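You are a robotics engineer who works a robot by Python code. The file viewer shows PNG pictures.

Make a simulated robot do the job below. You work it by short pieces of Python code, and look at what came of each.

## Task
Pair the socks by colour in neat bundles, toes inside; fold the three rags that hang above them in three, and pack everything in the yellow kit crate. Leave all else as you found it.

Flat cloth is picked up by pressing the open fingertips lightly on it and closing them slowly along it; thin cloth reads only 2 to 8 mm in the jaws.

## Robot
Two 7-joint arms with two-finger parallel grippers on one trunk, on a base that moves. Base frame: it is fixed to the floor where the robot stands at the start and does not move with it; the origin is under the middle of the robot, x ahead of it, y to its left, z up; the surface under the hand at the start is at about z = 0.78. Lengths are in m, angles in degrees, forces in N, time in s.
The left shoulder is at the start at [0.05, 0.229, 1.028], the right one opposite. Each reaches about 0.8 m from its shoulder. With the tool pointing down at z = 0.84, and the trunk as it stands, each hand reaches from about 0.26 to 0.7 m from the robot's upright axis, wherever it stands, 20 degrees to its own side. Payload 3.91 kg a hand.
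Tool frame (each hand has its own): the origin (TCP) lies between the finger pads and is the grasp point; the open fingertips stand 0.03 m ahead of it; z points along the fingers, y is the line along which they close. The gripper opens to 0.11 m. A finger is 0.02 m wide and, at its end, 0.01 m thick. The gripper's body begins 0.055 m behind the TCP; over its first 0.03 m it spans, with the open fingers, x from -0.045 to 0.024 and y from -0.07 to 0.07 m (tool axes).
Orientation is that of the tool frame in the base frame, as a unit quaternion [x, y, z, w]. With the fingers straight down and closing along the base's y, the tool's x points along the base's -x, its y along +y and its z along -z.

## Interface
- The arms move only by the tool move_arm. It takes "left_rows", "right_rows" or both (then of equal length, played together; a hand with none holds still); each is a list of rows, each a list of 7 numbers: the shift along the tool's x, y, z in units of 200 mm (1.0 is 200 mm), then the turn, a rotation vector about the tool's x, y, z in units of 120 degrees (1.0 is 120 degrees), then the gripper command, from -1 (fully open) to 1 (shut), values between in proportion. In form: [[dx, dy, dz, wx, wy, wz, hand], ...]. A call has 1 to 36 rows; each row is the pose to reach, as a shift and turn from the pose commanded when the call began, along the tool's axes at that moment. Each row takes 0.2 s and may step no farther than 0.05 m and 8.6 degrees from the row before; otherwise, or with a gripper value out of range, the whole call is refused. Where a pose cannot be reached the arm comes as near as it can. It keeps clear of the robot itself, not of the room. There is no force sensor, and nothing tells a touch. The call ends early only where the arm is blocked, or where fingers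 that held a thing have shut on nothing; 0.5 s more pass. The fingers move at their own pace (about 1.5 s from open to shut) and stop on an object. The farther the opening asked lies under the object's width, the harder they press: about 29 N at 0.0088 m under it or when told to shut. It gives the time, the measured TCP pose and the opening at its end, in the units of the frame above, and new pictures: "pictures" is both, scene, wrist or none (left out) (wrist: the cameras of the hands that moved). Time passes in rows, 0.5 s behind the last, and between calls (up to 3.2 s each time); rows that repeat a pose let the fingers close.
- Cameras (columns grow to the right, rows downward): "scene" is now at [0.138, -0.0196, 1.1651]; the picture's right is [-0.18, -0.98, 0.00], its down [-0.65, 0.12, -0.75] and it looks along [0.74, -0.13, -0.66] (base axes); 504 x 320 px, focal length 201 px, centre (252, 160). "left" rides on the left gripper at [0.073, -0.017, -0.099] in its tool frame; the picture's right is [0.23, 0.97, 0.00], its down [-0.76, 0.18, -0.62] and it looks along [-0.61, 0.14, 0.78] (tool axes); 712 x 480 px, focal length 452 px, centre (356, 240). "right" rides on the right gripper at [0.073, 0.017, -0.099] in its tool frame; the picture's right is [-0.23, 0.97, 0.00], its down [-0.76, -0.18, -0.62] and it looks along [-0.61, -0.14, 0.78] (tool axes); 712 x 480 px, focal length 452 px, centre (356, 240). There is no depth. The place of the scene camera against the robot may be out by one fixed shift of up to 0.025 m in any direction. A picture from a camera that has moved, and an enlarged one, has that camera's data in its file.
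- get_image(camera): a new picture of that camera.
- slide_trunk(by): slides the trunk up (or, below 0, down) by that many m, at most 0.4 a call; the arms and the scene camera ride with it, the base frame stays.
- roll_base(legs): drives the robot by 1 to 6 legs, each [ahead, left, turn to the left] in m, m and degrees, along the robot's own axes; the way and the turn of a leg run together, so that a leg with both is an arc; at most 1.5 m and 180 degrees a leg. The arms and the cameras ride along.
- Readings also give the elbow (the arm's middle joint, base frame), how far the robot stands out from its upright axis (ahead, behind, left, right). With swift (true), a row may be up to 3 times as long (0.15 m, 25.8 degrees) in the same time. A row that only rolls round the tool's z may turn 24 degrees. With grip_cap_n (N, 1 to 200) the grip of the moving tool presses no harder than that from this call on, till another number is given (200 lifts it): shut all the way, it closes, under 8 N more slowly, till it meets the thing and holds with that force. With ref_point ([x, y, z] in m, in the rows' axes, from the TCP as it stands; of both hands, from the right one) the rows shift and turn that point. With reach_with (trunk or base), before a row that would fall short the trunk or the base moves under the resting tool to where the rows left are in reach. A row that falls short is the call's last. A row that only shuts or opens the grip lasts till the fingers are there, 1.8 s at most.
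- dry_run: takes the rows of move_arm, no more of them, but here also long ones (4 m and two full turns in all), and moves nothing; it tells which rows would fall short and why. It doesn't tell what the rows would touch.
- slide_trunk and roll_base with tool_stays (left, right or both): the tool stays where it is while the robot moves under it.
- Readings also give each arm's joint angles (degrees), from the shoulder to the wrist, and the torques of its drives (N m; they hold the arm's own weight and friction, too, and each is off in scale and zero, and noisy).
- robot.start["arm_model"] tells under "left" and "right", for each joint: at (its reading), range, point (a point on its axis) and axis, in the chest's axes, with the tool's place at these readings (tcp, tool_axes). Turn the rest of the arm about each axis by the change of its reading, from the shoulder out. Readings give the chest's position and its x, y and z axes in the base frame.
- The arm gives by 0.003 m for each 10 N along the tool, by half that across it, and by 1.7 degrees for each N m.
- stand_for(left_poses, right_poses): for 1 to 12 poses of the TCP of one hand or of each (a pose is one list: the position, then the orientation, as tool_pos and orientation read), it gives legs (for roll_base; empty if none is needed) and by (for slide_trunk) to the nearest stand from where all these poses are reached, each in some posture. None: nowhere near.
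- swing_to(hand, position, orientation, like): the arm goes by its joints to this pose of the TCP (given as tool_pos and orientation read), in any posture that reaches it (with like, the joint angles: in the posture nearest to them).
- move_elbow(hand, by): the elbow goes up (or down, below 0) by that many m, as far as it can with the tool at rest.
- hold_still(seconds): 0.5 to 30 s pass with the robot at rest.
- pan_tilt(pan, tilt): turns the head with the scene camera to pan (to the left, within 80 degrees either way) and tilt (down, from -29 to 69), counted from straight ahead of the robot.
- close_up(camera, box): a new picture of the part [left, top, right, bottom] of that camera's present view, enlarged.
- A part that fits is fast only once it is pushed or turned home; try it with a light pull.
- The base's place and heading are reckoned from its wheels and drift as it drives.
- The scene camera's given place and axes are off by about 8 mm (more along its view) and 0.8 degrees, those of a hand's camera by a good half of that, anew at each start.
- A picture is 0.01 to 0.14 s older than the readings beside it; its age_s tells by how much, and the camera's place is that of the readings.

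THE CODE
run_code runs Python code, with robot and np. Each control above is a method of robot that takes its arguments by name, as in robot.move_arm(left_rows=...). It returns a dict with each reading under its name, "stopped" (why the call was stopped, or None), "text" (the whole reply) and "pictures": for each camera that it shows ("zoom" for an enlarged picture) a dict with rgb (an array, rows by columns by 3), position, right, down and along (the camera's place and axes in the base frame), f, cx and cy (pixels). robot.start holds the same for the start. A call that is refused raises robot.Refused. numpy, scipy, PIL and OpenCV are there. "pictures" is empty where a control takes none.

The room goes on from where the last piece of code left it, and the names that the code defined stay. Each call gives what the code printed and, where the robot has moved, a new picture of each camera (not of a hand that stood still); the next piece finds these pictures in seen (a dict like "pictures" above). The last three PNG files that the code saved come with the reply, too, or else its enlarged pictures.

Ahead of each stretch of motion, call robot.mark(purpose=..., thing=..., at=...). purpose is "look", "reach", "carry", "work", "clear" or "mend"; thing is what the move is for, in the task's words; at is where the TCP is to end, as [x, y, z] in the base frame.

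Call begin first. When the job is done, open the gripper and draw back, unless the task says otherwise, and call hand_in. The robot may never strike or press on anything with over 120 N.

Request:
begin()

```text
The code runs in /workdir/runs/start0.
time: 0.0
left_tool_pos: [0.4091, 0.0666, 0.9869]
left_orientation: [0.002, 1.0, 0.001, -0.004]
left_grip_width: 0.11
left_joint angles: [124.5, 24.9, -104.9, 100.0, 121.1, -86.2, 69.7]
left_joint torques: [11.88, 0.6, 5.17, -2.35, -0.02, 0.27, -0.11]
left_elbow: [0.2911, 0.342, 1.1879]
right_tool_pos: [0.3905, -0.2771, 0.9486]
right_orientation: [0.002, 1.0, 0.001, -0.003]
right_grip_width: 0.11
right_joint angles: [-25.0, 133.0, 29.0, 114.8, -55.1, 72.6, -140.3]
right_joint torques: [5.23, 7.01, 4.44, -3.19, 0.1, -0.03, 0.08]
right_elbow: [0.158, -0.4491, 1.2191]
trunk travel left (down, up): [-0.248, 0.255]
robot x, y, heading: [0.0012, 0.001, -0.2]
stands out: [0.46, 0.3, 0.41, 0.52]
chest position: [0.0001, 0.0001, 1.0283]
chest axes: [[1.0, 0.0, 0.0], [0.0, 1.0, 0.0], [0.0, 0.0, 1.0]]
head pan, tilt: [-10.2, 41.5]
at 0 s; pictures: scene, right, left
```

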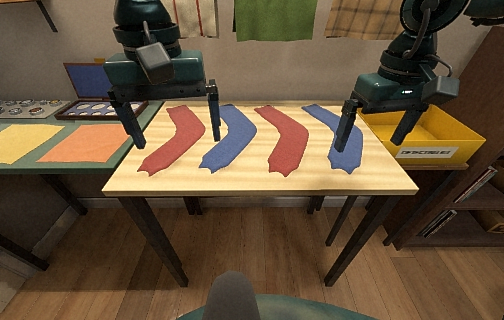

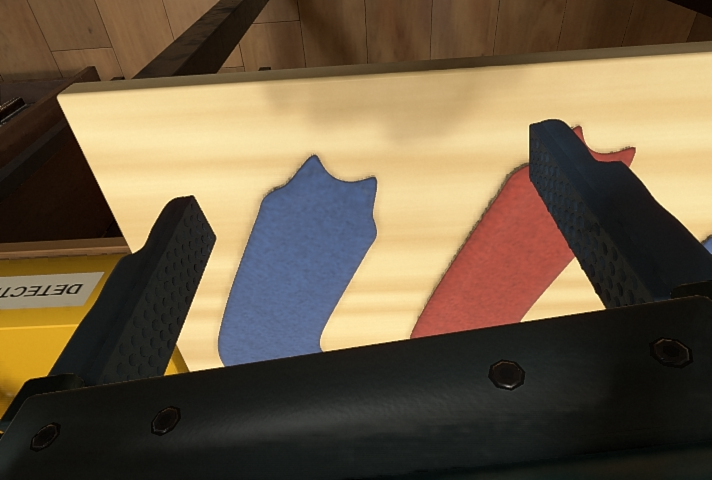

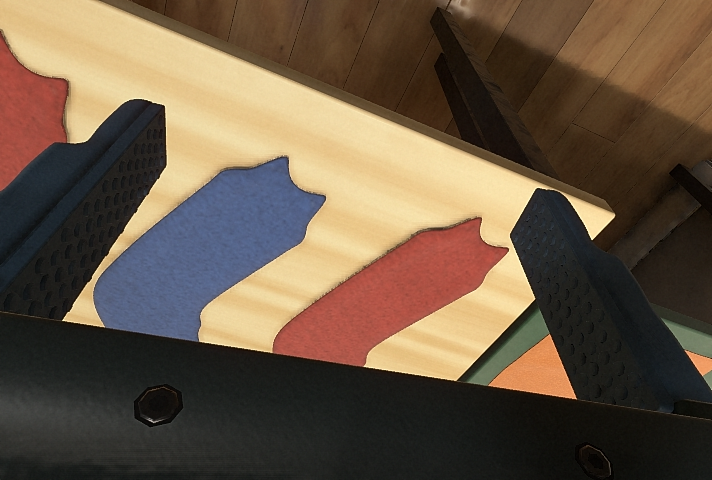

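```python
print(robot.start.keys())
print(robot.start['arm_model'])
for k,v in robot.start['pictures'].items():
    print(k,{a:b for a,b in v.items() if a!='rgb'})
r=robot.close_up(camera='scene',box=[120,80,400,210])
r2=robot.close_up(camera='scene',box=[140,0,420,100])
r3=robot.close_up(camera='scene',box=[340,70,504,200])
```

```text
dict_keys(['stopped', 'text', 'time', 'left_tool_pos', 'left_orientation', 'left_grip_width', 'left_joint angles', 'left_joint torques', 'left_elbow', 'right_tool_pos', 'right_orientation', 'right_grip_width', 'right_joint angles', 'right_joint torques', 'right_elbow', 'trunk travel left (down, up)', 'robot x, y, heading', 'stands out', 'chest position', 'chest axes', 'head pan, tilt', 'pictures', 'arm_model'])
{'left': {'at': [124.49, 24.91, -104.85, 100.01, 121.14, -86.23, 69.65], 'range': [[-66.0, 170.0], [-23.0, 147.0], [-147.0, 147.0], [2.0, 144.0], [-164.0, 164.0], [-115.0, 115.0], [-172.0, 172.0]], 'point': [[0.05, 0.1646, 0.0], [0.05, 0.229, 0.0], [0.1195, 0.2682, 0.0478], [0.2914, 0.342, 0.1596], [0.3407, 0.2574, 0.163], [0.4108, 0.0663, 0.1487], [0.4103, 0.0664, 0.0937]], 'axis': [[0.0, -1.0, 0.0], [-0.5663, 0.0, 0.8242], [-0.7476, -0.4211, -0.5136], [0.4584, 0.2325, -0.8578], [-0.3434, 0.9366, 0.0703], [-0.9387, -0.3448, 0.0078], [0.0089, -0.0016, 1.0]], 'slides': [False, False, False, False, False, False, False], 'tcp': [0.4091, 0.0666, -0.0413], 'tool_axes': [[-1.0, 0.0032, 0.009], [0.0032, 1.0, 0.0016], [-0.0089, 0.0016, -1.0]]}, 'right': {'at': [-25.03, 132.99, 29.03, 114.82, -55.11, 72.6, -140.35], 'range': [[-66.0, 170.0], [-23.0, 147.0], [-147.0, 147.0], [2.0, 144.0], [-164.0, 164.0], [-115.0, 115.0], [-172.0, 172.0]], 'point': [[0.05, -0.1646, 0.0], [0.05, -0.229, 0.0], [0.0768, -0.297, 0.0575], [0.1583, -0.4491, 0.1906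], [0.2419, -0.4013, 0.1723], [0.3917, -0.2774, 0.1104], [0.3914, -0.2773, 0.0554]], 'axis': [[0.0, -1.0, 0.0], [-0.9061, 0.0, 0.4231], [0.2885, -0.7314, 0.6179], [-0.1691, 0.5963, 0.7848], [0.7343, 0.6073, -0.3032], [-0.636, 0.7717, 0.0055], [-0.0069, 0.0014, -1.0]], 'slides': [False, False, False, False, False, False, False], 'tcp': [0.3904, -0.2772, -0.0796], 'tool_axes': [[-1.0, 0.0028, 0.0069], [0.0028, 1.0, 0.0014], [-0.0069, 0.0014, -1.0]]}}
scene {'position': array([ 0.138 , -0.0196,  1.1651]), 'right': array([-0.1774, -0.9841,  0.    ]), 'down': array([-0.6524,  0.1176, -0.7487]), 'along': array([ 0.7368, -0.1328, -0.6629]), 'f': 201.0, 'cx': 252.0, 'cy': 160.0, 'age_s': 0.027}
right {'position': array([ 0.3175, -0.2602,  1.0471]), 'right': array([ 2.307e-01,  9.730e-01, -7.000e-04]), 'down': array([ 0.7656, -0.1811,  0.6173]), 'along': array([ 0.6006, -0.143 , -0.7868]), 'f': 452.4, 'cx': 356.0, 'cy': 240.0, 'age_s': 0.042}
left {'position': array([0.3367, 0.0497, 1.0869]), 'right': array([-0.2233,  0.9748,  0.0035]), 'down': array([0.7683, 0.1739, 0.6159]), 'along': array([ 0.5998,  0.1403, -0.7877]), 'f': 452.4, 'cx': 356.0, 'cy': 240.0, 'age_s': 0.043}
at 0 s; pictures: 002_zoom.png, 003_zoom.png, 004_zoom.png
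```

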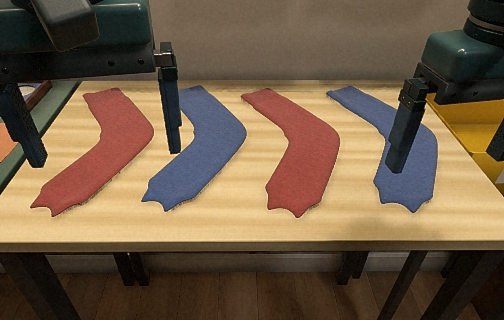

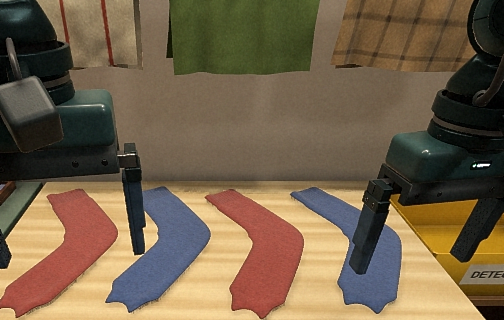

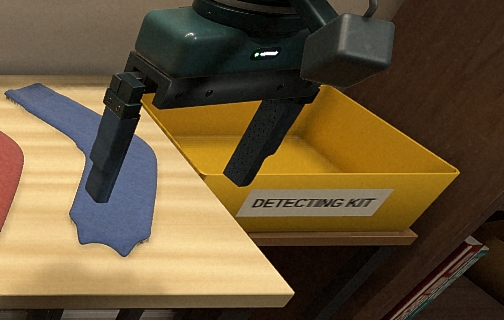

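```python
from PIL import Image
import cv2, pickle
S0=robot.start['pictures']
def save(p,name,scale=1):
    im=Image.fromarray(p['rgb'])
    if scale!=1: im=im.resize((int(im.width*scale),int(im.height*scale)),Image.LANCZOS)
    im.save(name)
z1=robot.close_up(camera='scene',box=[130,90,270,185])['pictures']['zoom']
z2=robot.close_up(camera='scene',box=[240,90,380,185])['pictures']['zoom']
save(z1,'a.png',2);save(z2,'b.png',2)
robot.mark(purpose='look',thing='rags',at=[0.41,0.07,0.99])
r=robot.pan_tilt(pan=-10,tilt=8)
S1=r['pictures']['scene']
save(S1,'c.png',2)
print(r['text'])
```

```text
time: 1.4
left_tool_pos: [0.4091, 0.0666, 0.9869]
left_orientation: [0.002, 1.0, 0.001, -0.004]
left_grip_width: 0.11
left_joint angles: [124.5, 24.9, -104.9, 100.0, 121.1, -86.2, 69.6]
left_joint torques: [11.82, 0.76, 4.56, -2.08, -0.01, 0.25, -0.07]
left_elbow: [0.2911, 0.342, 1.1879]
right_tool_pos: [0.3905, -0.2771, 0.9486]
right_orientation: [0.002, 1.0, 0.001, -0.003]
right_grip_width: 0.11
right_joint angles: [-25.0, 133.0, 29.0, 114.8, -55.1, 72.6, -140.3]
right_joint torques: [5.86, 7.03, 4.77, -3.01, 0.09, 0.02, 0.05]
right_elbow: [0.158, -0.4491, 1.2191]
trunk travel left (down, up): [-0.248, 0.255]
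robot x, y, heading: [0.0012, 0.001, -0.2]
stands out: [0.46, 0.3, 0.41, 0.52]
chest position: [0.0001, 0.0001, 1.0283]
chest axes: [[1.0, 0.0, 0.0], [0.0, 1.0, 0.0], [0.0, 0.0, 1.0]]
head pan, tilt: [-10.1, 8.0]
at 1 s; pictures: scene, a.png, b.png, c.png
```

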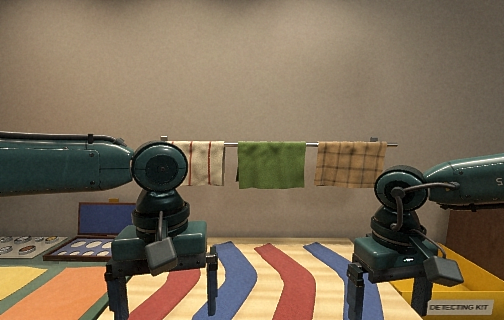

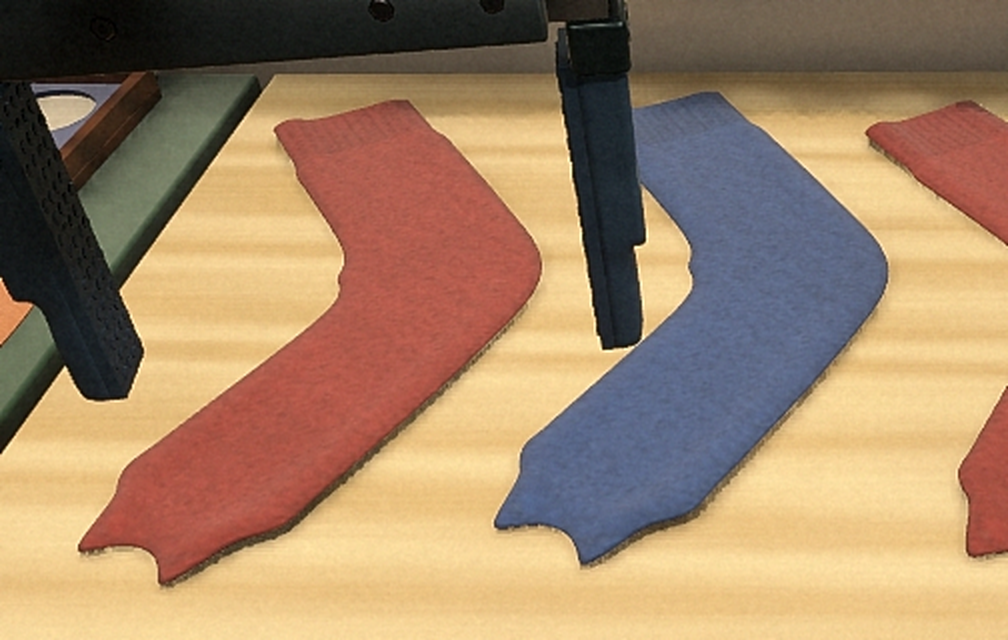

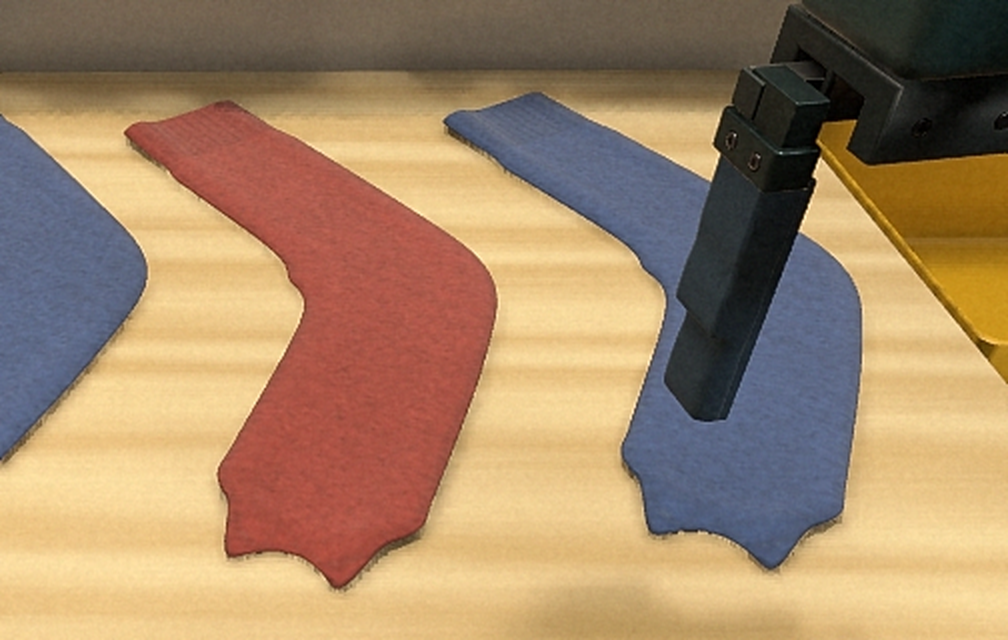

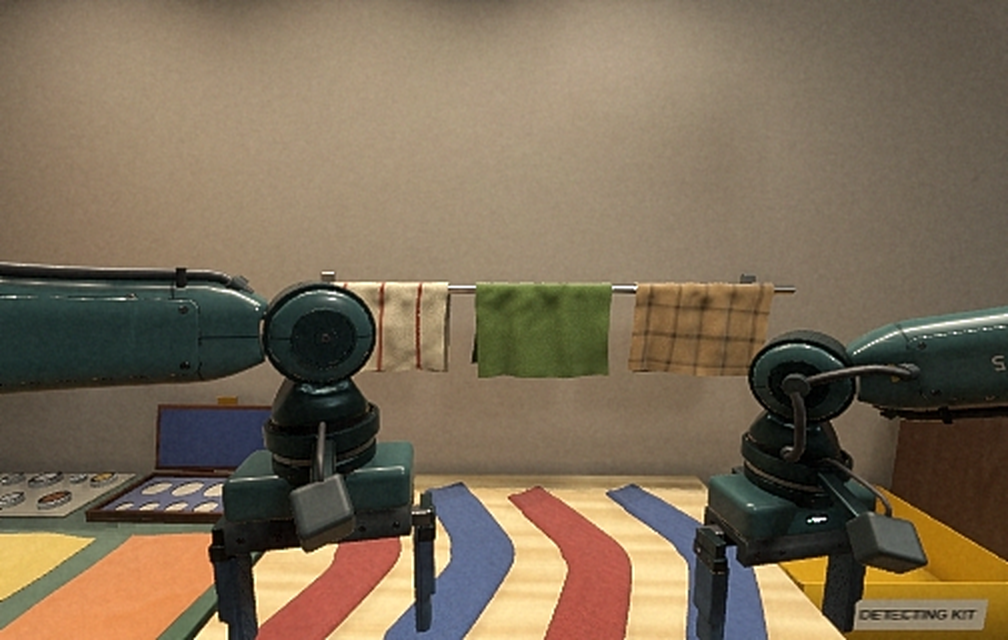

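```python
from scipy.spatial.transform import Rotation as R
def ray(p,u,v):
    d=np.array(p['along'])+np.array(p['right'])*(u-p['cx'])/p['f']+np.array(p['down'])*(v-p['cy'])/p['f']
    return np.array(p['position']),d/np.linalg.norm(d)
def onz(p,u,v,z):
    o,d=ray(p,u,v); return o+d*(z-o[2])/d[2]
def proj(p,X):
    d=np.array(X)-p['position']
    return np.array([p['cx']+p['f']*(d@p['right'])/(d@p['along']),p['cy']+p['f']*(d@p['down'])/(d@p['along'])])
def tri(*obs):
    A=np.zeros((3,3));b=np.zeros(3);rs=[]
    for p,u,v in obs:
        o,d=ray(p,u,v);M=np.eye(3)-np.outer(d,d);A+=M;b+=M@o;rs.append((o,M))
    X=np.linalg.solve(A,b)
    return X,[round(float(np.linalg.norm(M@(X-o))),4) for o,M in rs]
np.set_printoptions(precision=4,suppress=True)
z3=robot.close_up(camera='scene',box=[150,120,290,208])['pictures']['zoom']
z4=robot.close_up(camera='scene',box=[280,120,420,208])['pictures']['zoom']
save(z3,'a.png',2);save(z4,'b.png',2)
s=S0['scene']
for n,(u,v) in dict(FL=(102,191),FR=(419,188),BL=(168,101),BR=(350,100)).items():
    print(n,onz(s,u,v,0.78))
print('FR',tri((s,419,188),(S0['right'],57,95)))
print('FL',tri((s,102,191),(S0['left'],615,213)))
print('toe blue2',tri((z2,386,284),(S0['right'],315,155)),tri((z2,325,266),(S0['right'],377,178)))
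print('toe red2',tri((z2,169,293),(S0['right'],580,125)),tri((z2,114,277),(S0['right'],636,148),(S0['left'],68,80)))
print('toe blue1',tri((z1,292,283),(S0['left'],288,156)),tri((z1,248,262),(S0['left'],326,196)))
print('toe red1',tri((z1,80,292),(S0['left'],481,217)),tri((z1,39,274),(S0['left'],509,249)))
print({a:b for a,b in z1.items() if a!='rgb'})
```

```text
FL [0.5183 0.287  0.78  ]
FR [ 0.3882 -0.4885  0.78  ]
BL [1.0092 0.1924 0.78  ]
BR [ 0.8786 -0.5873  0.78  ]
FR (array([ 0.3602, -0.4274,  0.8263]), [0.0044, 0.0044])
FL (array([0.4601, 0.2446, 0.8437]), [0.0065, 0.0065])
toe blue2 (array([ 0.4271, -0.3092,  0.8215]), [0.0007, 0.0007]) (array([ 0.4537, -0.2786,  0.817 ]), [0.0024, 0.0024])
toe red2 (array([ 0.4533, -0.1607,  0.8084]), [0.004, 0.004]) (array([ 0.4826, -0.1202,  0.7927]), [0.0122, 0.0017, 0.0119])
toe blue1 (array([0.4904, 0.0268, 0.8127]), [0.0119, 0.0119]) (array([0.508 , 0.0567, 0.8238]), [0.0117, 0.0117])
toe red1 (array([0.483 , 0.1588, 0.8447]), [0.0086, 0.0086]) (array([0.4967, 0.1833, 0.8534]), [0.0078, 0.0078])
{'position': array([ 0.138 , -0.0196,  1.1651]), 'right': array([-0.1774, -0.9841,  0.    ]), 'down': array([-0.6524,  0.1176, -0.7487]), 'along': array([ 0.7368, -0.1328, -0.6629]), 'f': 677.0, 'cx': 427.2, 'cy': 235.8, 'age_s': 0.027}
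at 1 s; pictures: a.png, b.png
```

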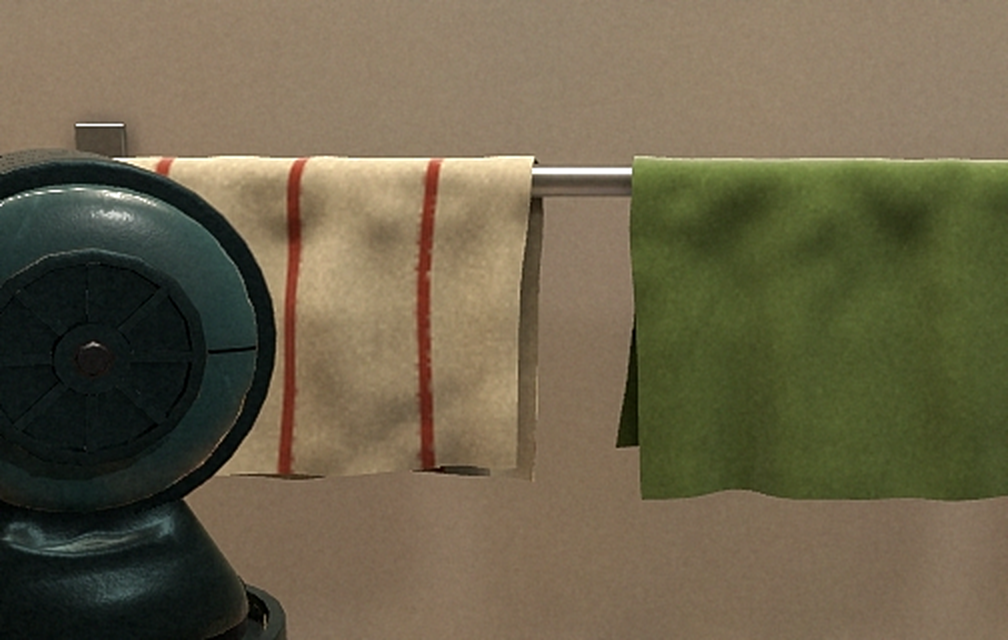

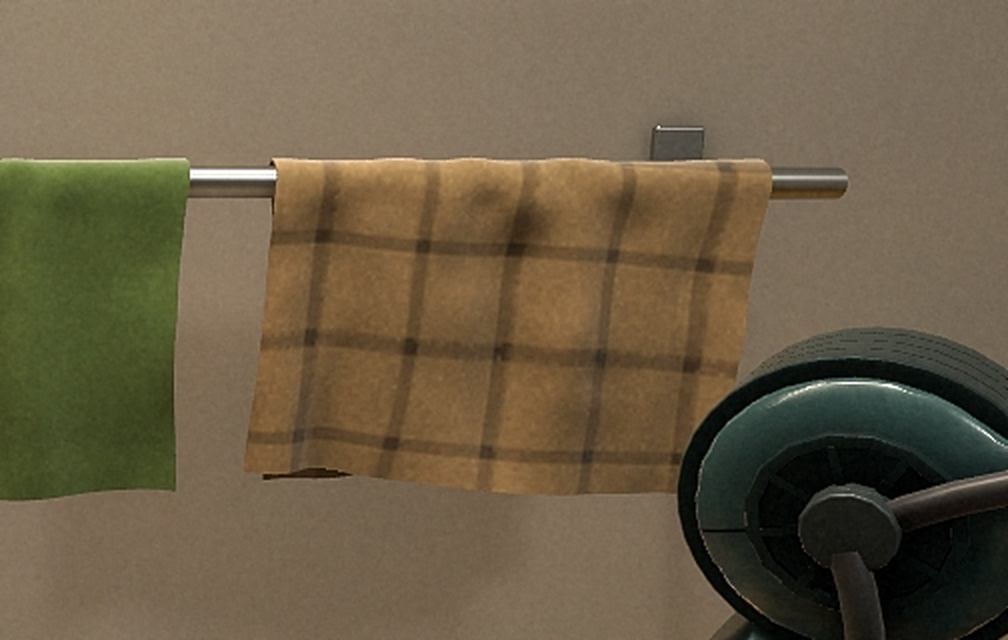

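```python
print(tri((S0['right'],636,148),(S0['left'],68,80)))
print(tri((S0['right'],580,125),(S0['left'],0,29)))
for z in (0.76,0.78,0.80):
    print(z)
    print(' FR',onz(S0['right'],57,95,z),'FL',onz(S0['left'],615,213,z), 'edge R',onz(S0['right'],712,53,z),'edge L',onz(S0['left'],130,0,z))
    print(' blue2',onz(S0['right'],315,155,z),onz(z2,386,284,z))
    print(' red2',onz(S0['right'],636,148,z),onz(S0['left'],68,80,z),onz(z2,114,277,z))
    print(' blue1',onz(S0['left'],288,156,z),onz(z1,292,283,z))
    print(' red1',onz(S0['left'],481,217,z),onz(z1,80,292,z))
save(S0['left'],'a.png',1.5);save(S0['right'],'b.png',1.5);save(S0['scene'],'c.png',3)
```

```text
(array([ 0.4838, -0.1162,  0.7813]), [0.0041, 0.0041])
(array([ 0.459 , -0.1523,  0.782 ]), [0.004, 0.004])
0.76
 FR [ 0.3766 -0.4726  0.76  ] FL [0.5061 0.3232 0.76  ] edge R [ 0.4457 -0.0681  0.76  ] edge L [ 0.4257 -0.0788  0.76  ]
 blue2 [ 0.4561 -0.3229  0.76  ] [ 0.4797 -0.3608  0.76  ]
 red2 [ 0.5024 -0.1042  0.76  ] [ 0.4892 -0.126   0.76  ] [ 0.528  -0.1392  0.76  ]
 blue1 [0.5144 0.0358 0.76  ] [0.5497 0.0211 0.76  ]
 red1 [0.5361 0.2099 0.76  ] [0.5702 0.1936 0.76  ]
0.78
 FR [ 0.3725 -0.4578  0.78  ] FL [0.4957 0.3064 0.78  ] edge R [ 0.4368 -0.0815  0.78  ] edge L [ 0.4202 -0.071   0.78  ]
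 blue2 [ 0.4465 -0.3185  0.78  ] [ 0.4628 -0.344   0.78  ]
 red2 [ 0.4895 -0.115   0.78  ] [ 0.4799 -0.1153  0.78  ] [ 0.5087 -0.1333  0.78  ]
 blue1 [0.5036 0.0366 0.78  ] [0.5294 0.0191 0.78  ]
 red1 [0.5239 0.2001 0.78  ] [0.5489 0.1831 0.78  ]
0.8
 FR [ 0.3684 -0.443   0.8   ] FL [0.4853 0.2897 0.8   ] edge R [ 0.4279 -0.0949  0.8   ] edge L [ 0.4148 -0.0631  0.8   ]
 blue2 [ 0.4368 -0.3142  0.8   ] [ 0.4459 -0.3271  0.8   ]
 red2 [ 0.4766 -0.1259  0.8   ] [ 0.4706 -0.1045  0.8   ] [ 0.4895 -0.1273  0.8   ]
 blue1 [0.4927 0.0375 0.8   ] [0.509  0.0171 0.8   ]
 red1 [0.5117 0.1903 0.8   ] [0.5276 0.1726 0.8   ]
at 1 s; pictures: a.png, b.png, c.png
```

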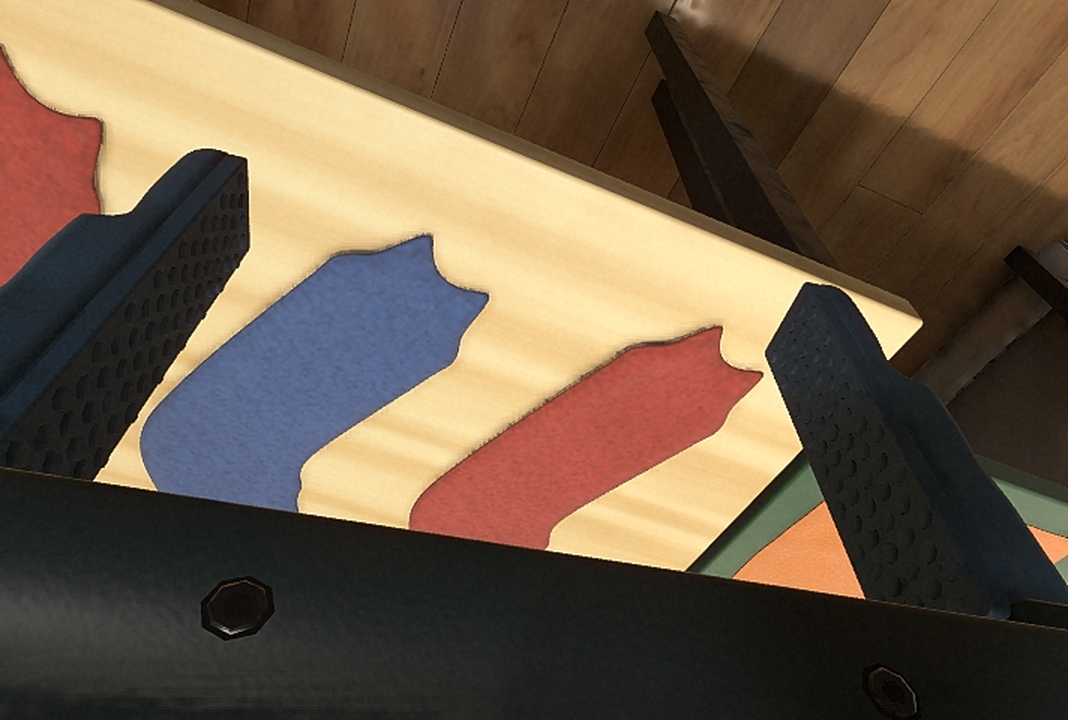

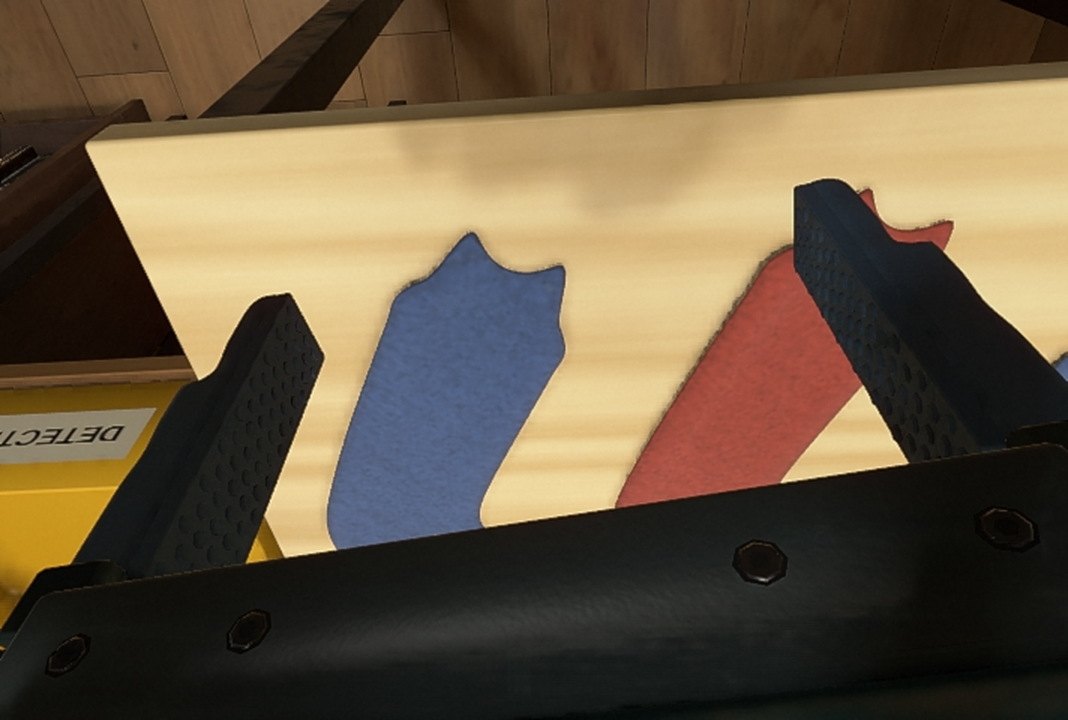

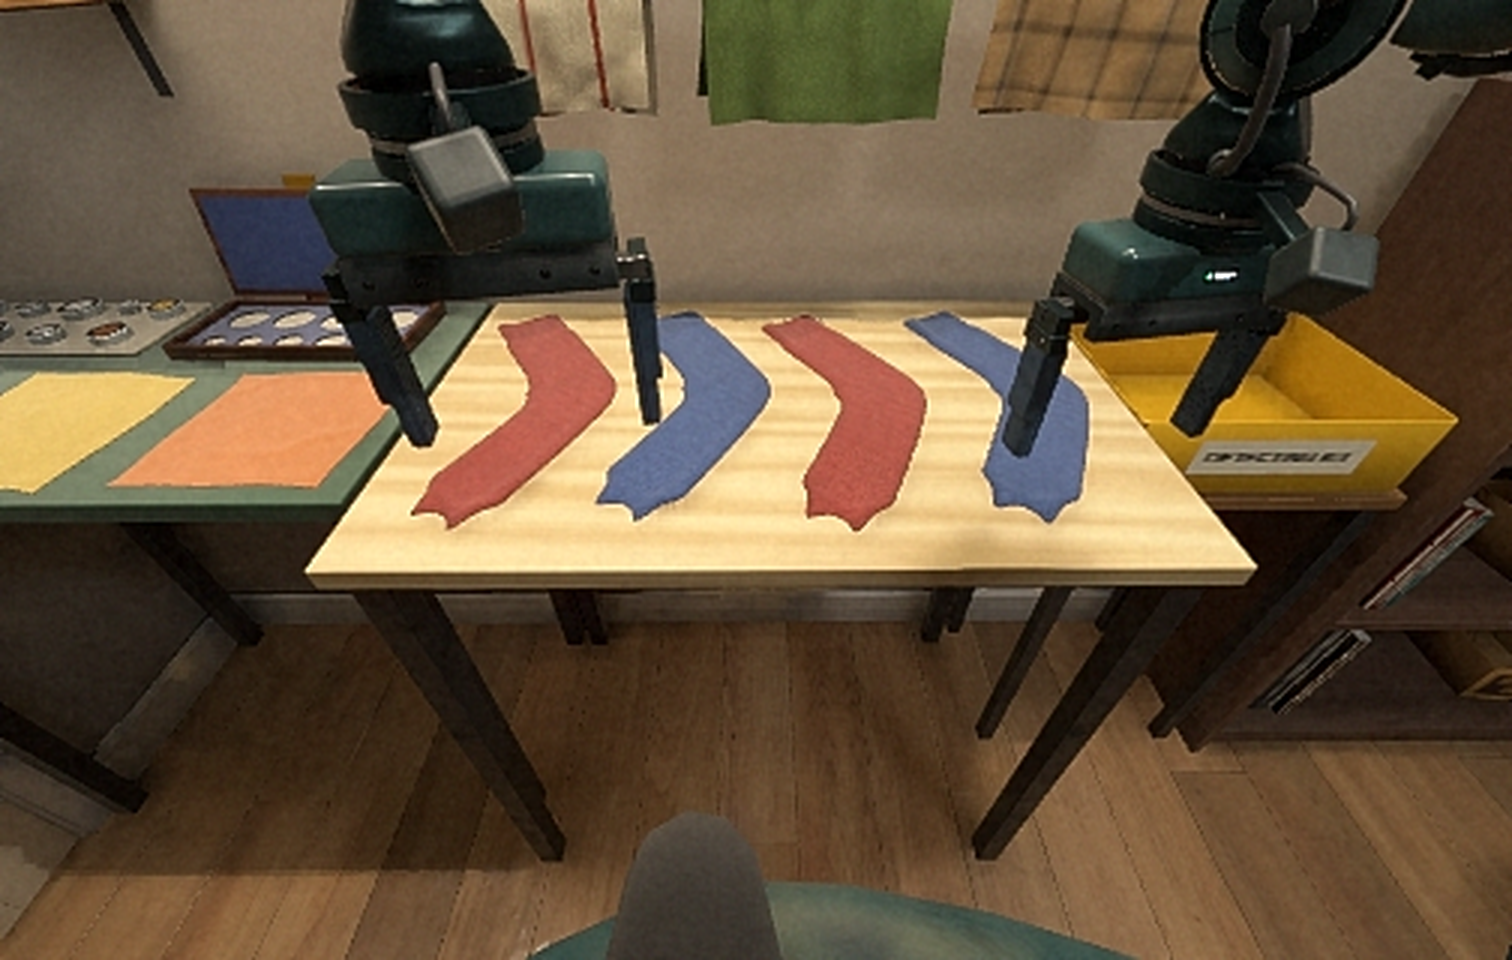

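```python
from scipy.optimize import least_squares
st=robot.start
def tp(r,h): return np.array(r[h+'_tool_pos']),R.from_quat(r[h+'_orientation'])
pts=[]
L,Rr=S0['left'],S0['right']
def zs(z,u,v):  # zoom px -> scene px
    return ((u-z['cx'])/z['f']*201+252,(v-z['cy'])/z['f']*201+160)
zt=0.783
pts+=[(onz(Rr,315,155,zt),zs(z2,386,284)),(onz(Rr,377,178,zt),zs(z2,326,266)),(onz(Rr,580,125,zt),zs(z2,169,293)),
 ((onz(Rr,636,148,zt)+onz(L,68,80,zt))/2,zs(z2,114,277)),(onz(L,288,156,zt),zs(z1,292,283)),(onz(L,326,196,zt),zs(z1,248,262)),
 (onz(L,481,217,zt),zs(z1,80,292)),(onz(L,509,249,zt),zs(z1,39,274)),(onz(Rr,57,97,.78),(1257/3,568/3)),(onz(L,615,215,.78),(306/3,572/3))]
pl,Rl=tp(st,'left');pr,Rq=tp(st,'right')
pts+=[(pl+Rl.apply([0,0.06,0.03]),(424/3,440/3)),(pl+Rl.apply([0,-0.06,0.03]),(651/3,419/3)),(pr+Rq.apply([0,0.06,0.03]),(1018/3,450/3)),(pr+Rq.apply([0,-0.06,0.03]),(1187/3,431/3))]
def corr(p,x,heading=None):
    q=dict(p);M=np.array([p['right'],p['down'],p['along']]).T
    M2=M@R.from_rotvec(x[3:6]).as_matrix()
    q['right'],q['down'],q['along']=M2.T
    q['position']=np.array(p['position'])+x[:3]
    return q
def res(x):
    q=corr(S0['scene'],x)
    return np.concatenate([(proj(q,X)-np.array(uv))/1.0 for X,uv in pts]+[x[:3]/0.02,x[3:]/np.radians(0.8)])
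sol=least_squares(res,np.zeros(6));XC=sol.x
print(XC[:3],np.degrees(XC[3:]));print(res(XC)[:-6].reshape(-1,2))
s=corr(S0['scene'],XC)
for n,(u,v) in dict(FL=(102,190.7),FR=(419,189.3),BL=(167,101),BR=(350,100)).items():
    print(n,onz(s,u,v,0.78))
```

```text
[-0.0152  0.0087 -0.0066] [-0.0697 -1.0988 -0.4352]
[[ 0.2113 -0.4082]
 [ 0.6017 -0.3432]
 [ 1.093  -0.4298]
 [ 1.4643  0.5728]
 [ 0.0948  0.5519]
 [ 0.2789  0.8418]
 [-0.1677 -0.2288]
 [-0.2875 -0.3063]
 [-0.071  -0.6368]
 [-1.6042 -0.853 ]
 [ 1.1063  0.2273]
 [-0.8313  0.2806]
 [-1.3409  0.1672]
 [-0.131   0.338 ]]
FL [0.4938 0.3026 0.78  ]
FR [ 0.3719 -0.4572  0.78  ]
BL [0.9793 0.2219 0.78  ]
BR [ 0.854  -0.5465  0.78  ]
at 1 s; pictures: none, as the robot has not moved
```

```python
TH=np.radians(-9.15)
A=np.array([np.cos(TH),np.sin(TH),0]);B=np.array([-np.sin(TH),np.cos(TH),0]);O=np.array([0.433,-0.077,0.0])
def W(a,b,z): return O+a*A+b*B+np.array([0,0,z])
def T(X): X=np.array(X)-O; return np.array([X@A,X@B,X[2]])
def C(p): return corr(p,XC)
def top(ps,z=0.783,ar=(-0.05,0.55),br=(-0.45,0.45),res=0.00075,name='top.png',grid=0.05):
    if isinstance(ps,dict): ps=[ps]
    aa=np.arange(ar[1],ar[0],-res);bb=np.arange(br[1],br[0],-res)
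    Bm,Am=np.meshgrid(bb,aa)
    X=O+Am[...,None]*A+Bm[...,None]*B+np.array([0,0,z])
    out=np.zeros(Am.shape+(3,),np.uint8)
    for p in ps:
        d=X-p['position'];dz=d@p['along']
        u=p['cx']+p['f']*(d@p['right'])/dz;v=p['cy']+p['f']*(d@p['down'])/dz
        im=cv2.remap(np.ascontiguousarray(p['rgb']),u.astype(np.float32),v.astype(np.float32),cv2.INTER_CUBIC)
        m=(dz>0)&(u>0)&(v>0)&(u<p['rgb'].shape[1]-1)&(v<p['rgb'].shape[0]-1)
        out[m]=im[m]
    raw=out.copy()
    ov=out.copy()
    for a in np.arange(np.ceil(ar[0]/grid)*grid,ar[1],grid):
        y=int(round((ar[1]-a)/res));cv2.line(ov,(0,y),(out.shape[1],y),(0,0,0),1);cv2.putText(out,'%.2f'%a,(2,y-2),0,0.45,(0,255,255),1);cv2.putText(ov,'%.2f'%a,(2,y-2),0,0.45,(0,255,255),1)
    for b in np.arange(np.ceil(br[0]/grid)*grid,br[1],grid):
        x=int(round((br[1]-b)/res));cv2.line(ov,(x,0),(x,out.shape[0]),(0,0,0),1);cv2.putText(out,'%.2f'%b,(x+2,12),0,0.45,(0,255,255),1);cv2.putText(ov,'%.2f'%b,(x+2,12),0,0.45,(0,255,255),1)
    out=cv2.addWeighted(out,0.7,ov,0.3,0)
    Image.fromarray(out).save(name)
    return raw
_=top([s,C(z1),C(z2)])
s1=C(S1)
# wall plane guess a=0.5
def ona(p,u,v,a):
    o,d=ray(p,u,v);t=(a-(o-O)@A)/(d@A);return T(o+t*d)
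for a in (0.36,0.40,0.44,0.5):
    print(a,[ona(C(z3),u/2,v/2,a) for u,v in [(533,156),(520,470),(635,156),(642,498)]],[ona(C(z4),u/2,v/2,a) for u,v in [(188,158),(176,490),(273,158),(246,470),(768,160),(848,180)]])
print('brackets',ona(C(z3),50,62,0.5),ona(C(z4),339,63,0.5))
print(T(s['position']),T(s1['position']))
```

```text
0.36 [array([0.36  , 0.1099, 1.1986]), array([0.36  , 0.1181, 1.0518]), array([0.36  , 0.0635, 1.1988]), array([0.36  , 0.061 , 1.0386])] [array([ 0.36  , -0.1585,  1.199 ]), array([ 0.36  , -0.1595,  1.0438]), array([ 0.36  , -0.1971,  1.1992]), array([ 0.36  , -0.1918,  1.0536]), array([ 0.36  , -0.4212,  1.1994]), array([ 0.36  , -0.4583,  1.1906])]
0.4 [array([0.4   , 0.1156, 1.1966]), array([0.4   , 0.1243, 1.041 ]), array([0.4   , 0.0664, 1.1969]), array([0.4   , 0.0637, 1.027 ])] [array([ 0.4   , -0.1691,  1.1971]), array([ 0.4   , -0.1701,  1.0325]), array([ 0.4   , -0.21  ,  1.1973]), array([ 0.4   , -0.2044,  1.0429]), array([ 0.4   , -0.4477,  1.1975]), array([ 0.4   , -0.4871,  1.1881])]
0.44 [array([0.44  , 0.1213, 1.1947]), array([0.44  , 0.1305, 1.0301]), array([0.44  , 0.0693, 1.195 ]), array([0.44  , 0.0664, 1.0154])] [array([ 0.44  , -0.1797,  1.1952]), array([ 0.44  , -0.1808,  1.0212]), array([ 0.44  , -0.2229,  1.1954]), array([ 0.44  , -0.217 ,  1.0322]), array([ 0.44  , -0.4742,  1.1957]), array([ 0.44  , -0.5159,  1.1857])]
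0.5 [array([0.5   , 0.1298, 1.1918]), array([0.5   , 0.1398, 1.0139]), array([0.5   , 0.0736, 1.1921]), array([0.5   , 0.0705, 0.9979])] [array([ 0.5   , -0.1956,  1.1924]), array([ 0.5   , -0.1967,  1.0042]), array([ 0.5   , -0.2423,  1.1926]), array([ 0.5   , -0.2359,  1.0161]), array([ 0.5   , -0.514 ,  1.1929]), array([ 0.5   , -0.559 ,  1.1821])]
brackets [0.5    0.3678 1.2082] [ 0.5    -0.463   1.2112]
[-0.3168  0.0159  1.1585] [-0.2995  0.0159  1.2303]
at 1 s; pictures: top.png
```

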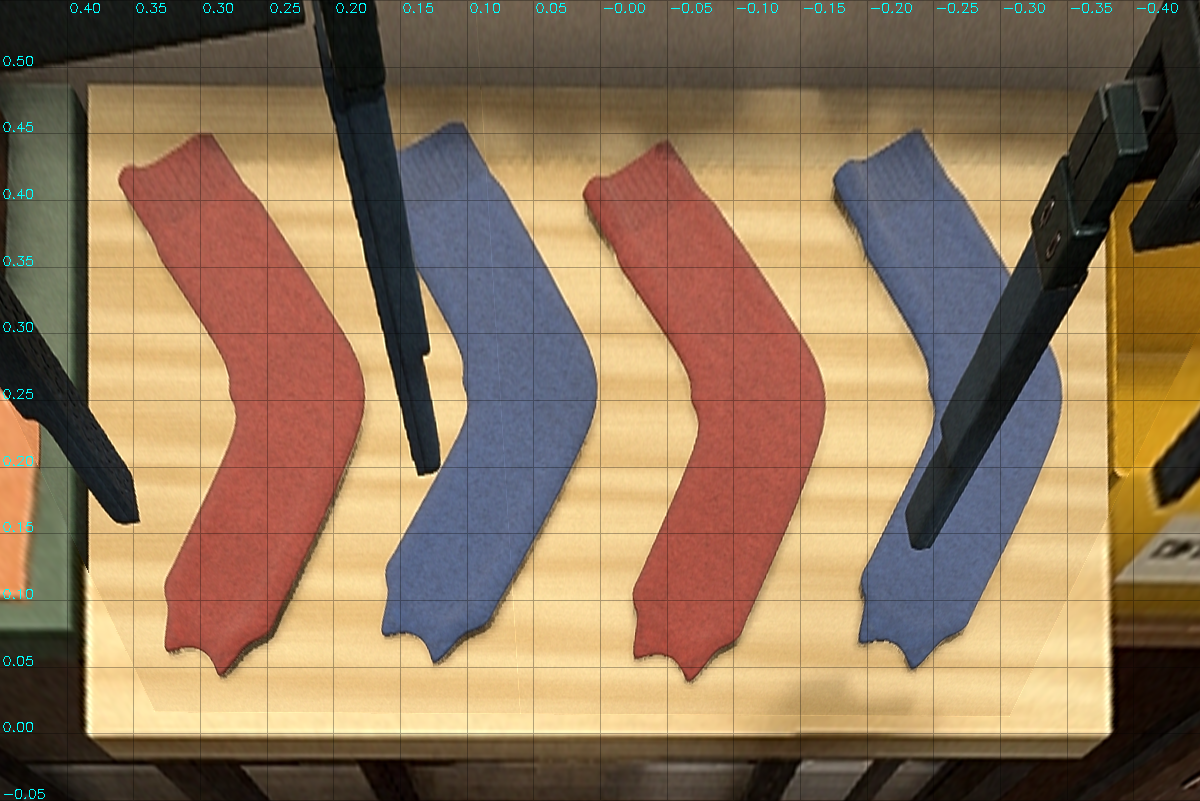

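```python
Z0=C(r2['pictures']['zoom']);Z3=C(r3['pictures']['zoom'])
save(Z0,'a.png',2);save(Z3,'b.png',2)
for n,o in dict(gl=[(Z0,174,74),(C(z3),321,249)],gr=[(Z0,311,71),(C(z4),88,245)],bl=[(Z0,331,66),(C(z4),123,235)],wr=[(Z0,142,68),(C(z3),267,240)]).items():
    X,e=tri(*o);print(n,T(X),e)
for z in (0.70,0.74,0.78,0.80,0.82,0.85):
    print(z,'rimFR',T(onz(Z3,459,173,z)),'rimFL',T(onz(Z3,203,178,z)),'rimBR',T(onz(Z3,327,85,z)),'rimBL',T(onz(Z3,140,97,z)),'botFR',T(onz(Z3,408,230,z)),'botBR',T(onz(Z3,291,136,z)))
X,e=tri((Z3,203,178),(Rr,130,258));print(T(X),e)
z5=robot.close_up(camera='scene',box=[400,220,504,320])['pictures']['zoom'];save(z5,'c.png',2)
```

```text
gl [0.4739 0.0696 1.0055] [0.0009, 0.0009]
gr [ 0.5049 -0.1986  1.0028] [0.0005, 0.0005]
bl [ 0.5464 -0.25    1.0037] [0.0005, 0.0005]
wr [0.4679 0.1285 1.017 ] [0.0012, 0.0012]
0.7 rimFR [ 0.3067 -0.8712  0.7   ] rimFL [ 0.2972 -0.4716  0.7   ] rimBR [ 0.6047 -0.8663  0.7   ] rimBL [ 0.5592 -0.476   0.7   ] botFR [ 0.1775 -0.6909  0.7   ] botBR [ 0.4159 -0.6791  0.7   ]
0.74 rimFR [ 0.2523 -0.7938  0.74  ] rimFL [ 0.2437 -0.4291  0.74  ] rimBR [ 0.5243 -0.7894  0.74  ] rimBL [ 0.4828 -0.4331  0.74  ] botFR [ 0.1344 -0.6293  0.74  ] botBR [ 0.352  -0.6185  0.74  ]
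0.78 rimFR [ 0.1979 -0.7164  0.78  ] rimFL [ 0.1901 -0.3866  0.78  ] rimBR [ 0.4439 -0.7124  0.78  ] rimBL [ 0.4064 -0.3902  0.78  ] botFR [ 0.0913 -0.5676  0.78  ] botBR [ 0.2881 -0.5578  0.78  ]
0.8 rimFR [ 0.1707 -0.6778  0.8   ] rimFL [ 0.1633 -0.3653  0.8   ] rimBR [ 0.4037 -0.6739  0.8   ] rimBL [ 0.3682 -0.3687  0.8   ] botFR [ 0.0697 -0.5368  0.8   ] botBR [ 0.2561 -0.5275  0.8   ]
0.82 rimFR [ 0.1435 -0.6391  0.82  ] rimFL [ 0.1366 -0.344   0.82  ] rimBR [ 0.3635 -0.6355  0.82  ] rimBL [ 0.33   -0.3473  0.82  ] botFR [ 0.0481 -0.506   0.82  ] botBR [ 0.2242 -0.4972  0.82  ]
0.85 rimFR [ 0.1027 -0.581   0.85  ] rimFL [ 0.0964 -0.3121  0.85  ] rimBR [ 0.3032 -0.5777  0.85  ] rimBL [ 0.2727 -0.3151  0.85  ] botFR [ 0.0158 -0.4597  0.85  ] botBR [ 0.1762 -0.4517  0.85  ]
[ 0.0645 -0.3094  0.8696] [0.018, 0.018]
at 1 s; pictures: a.png, b.png, c.png
```

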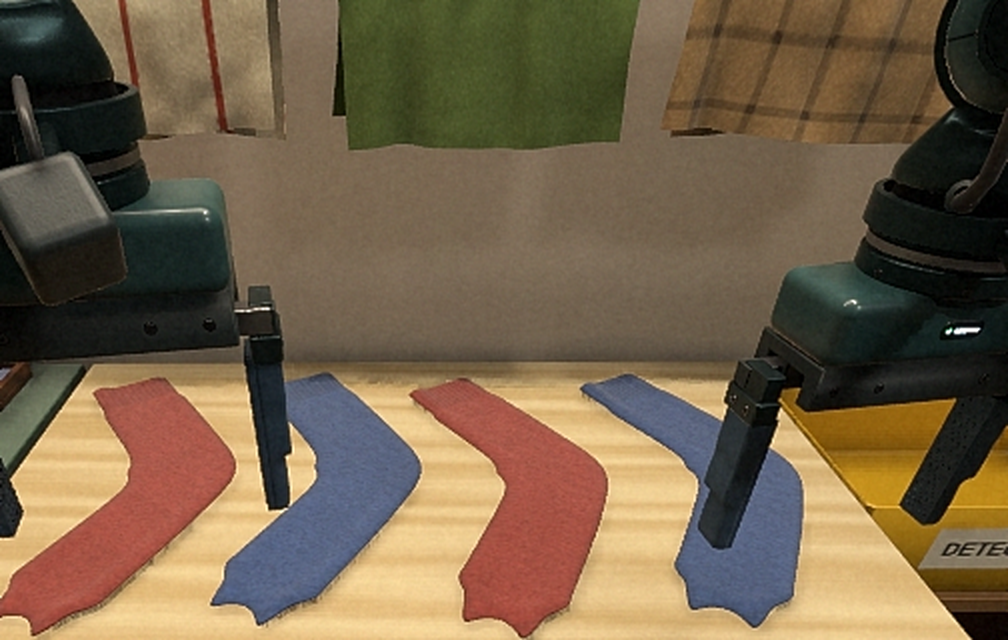

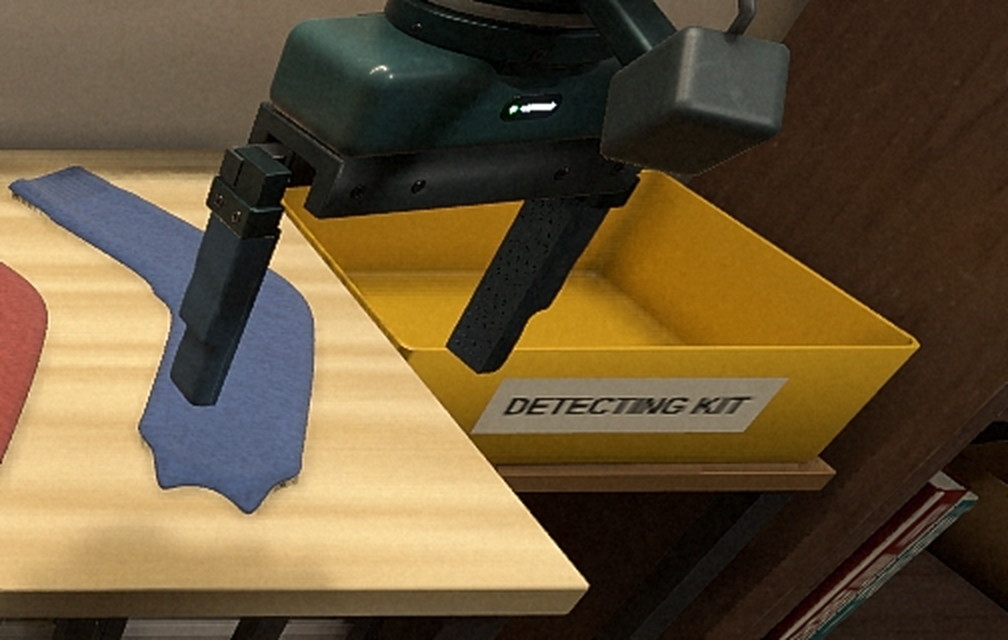

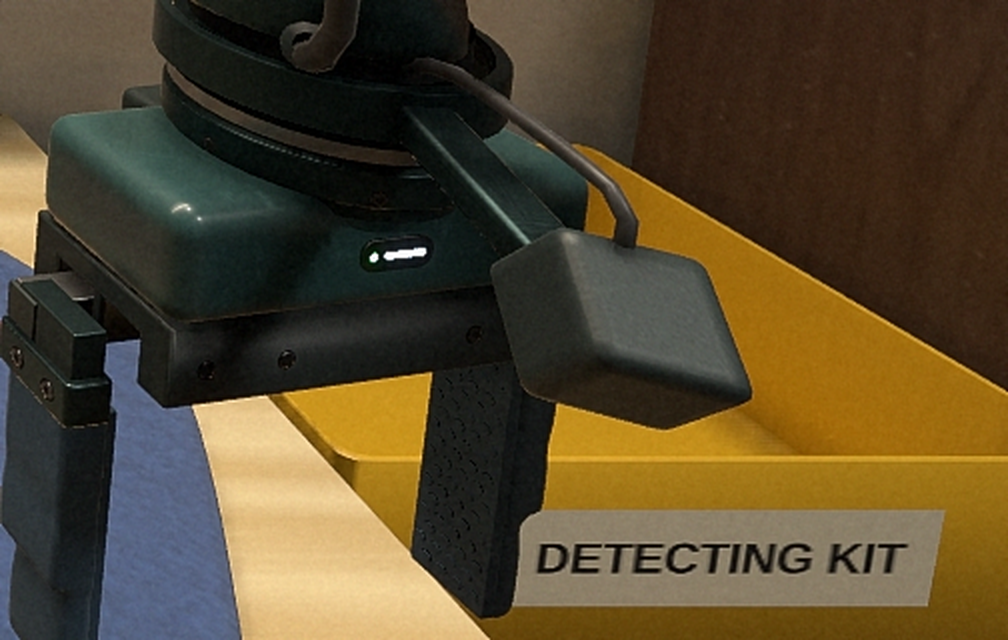

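```python
robot.mark(purpose='look',thing='table with the socks',at=[0.41,0.07,0.99])
r=robot.pan_tilt(pan=0,tilt=62)
S2=r['pictures']['scene'];save(S2,'a.png',2.5)
print({a:b for a,b in S2.items() if a!='rgb'})
```

```text
{'position': array([ 0.1102, -0.    ,  1.1306]), 'right': array([-0.0002, -1.    ,  0.    ]), 'down': array([-0.8829,  0.0002, -0.4696]), 'along': array([ 0.4696, -0.0001, -0.8829]), 'f': 201.0, 'cx': 252.0, 'cy': 160.0, 'age_s': 0.027}
at 3 s; pictures: scene, a.png
```

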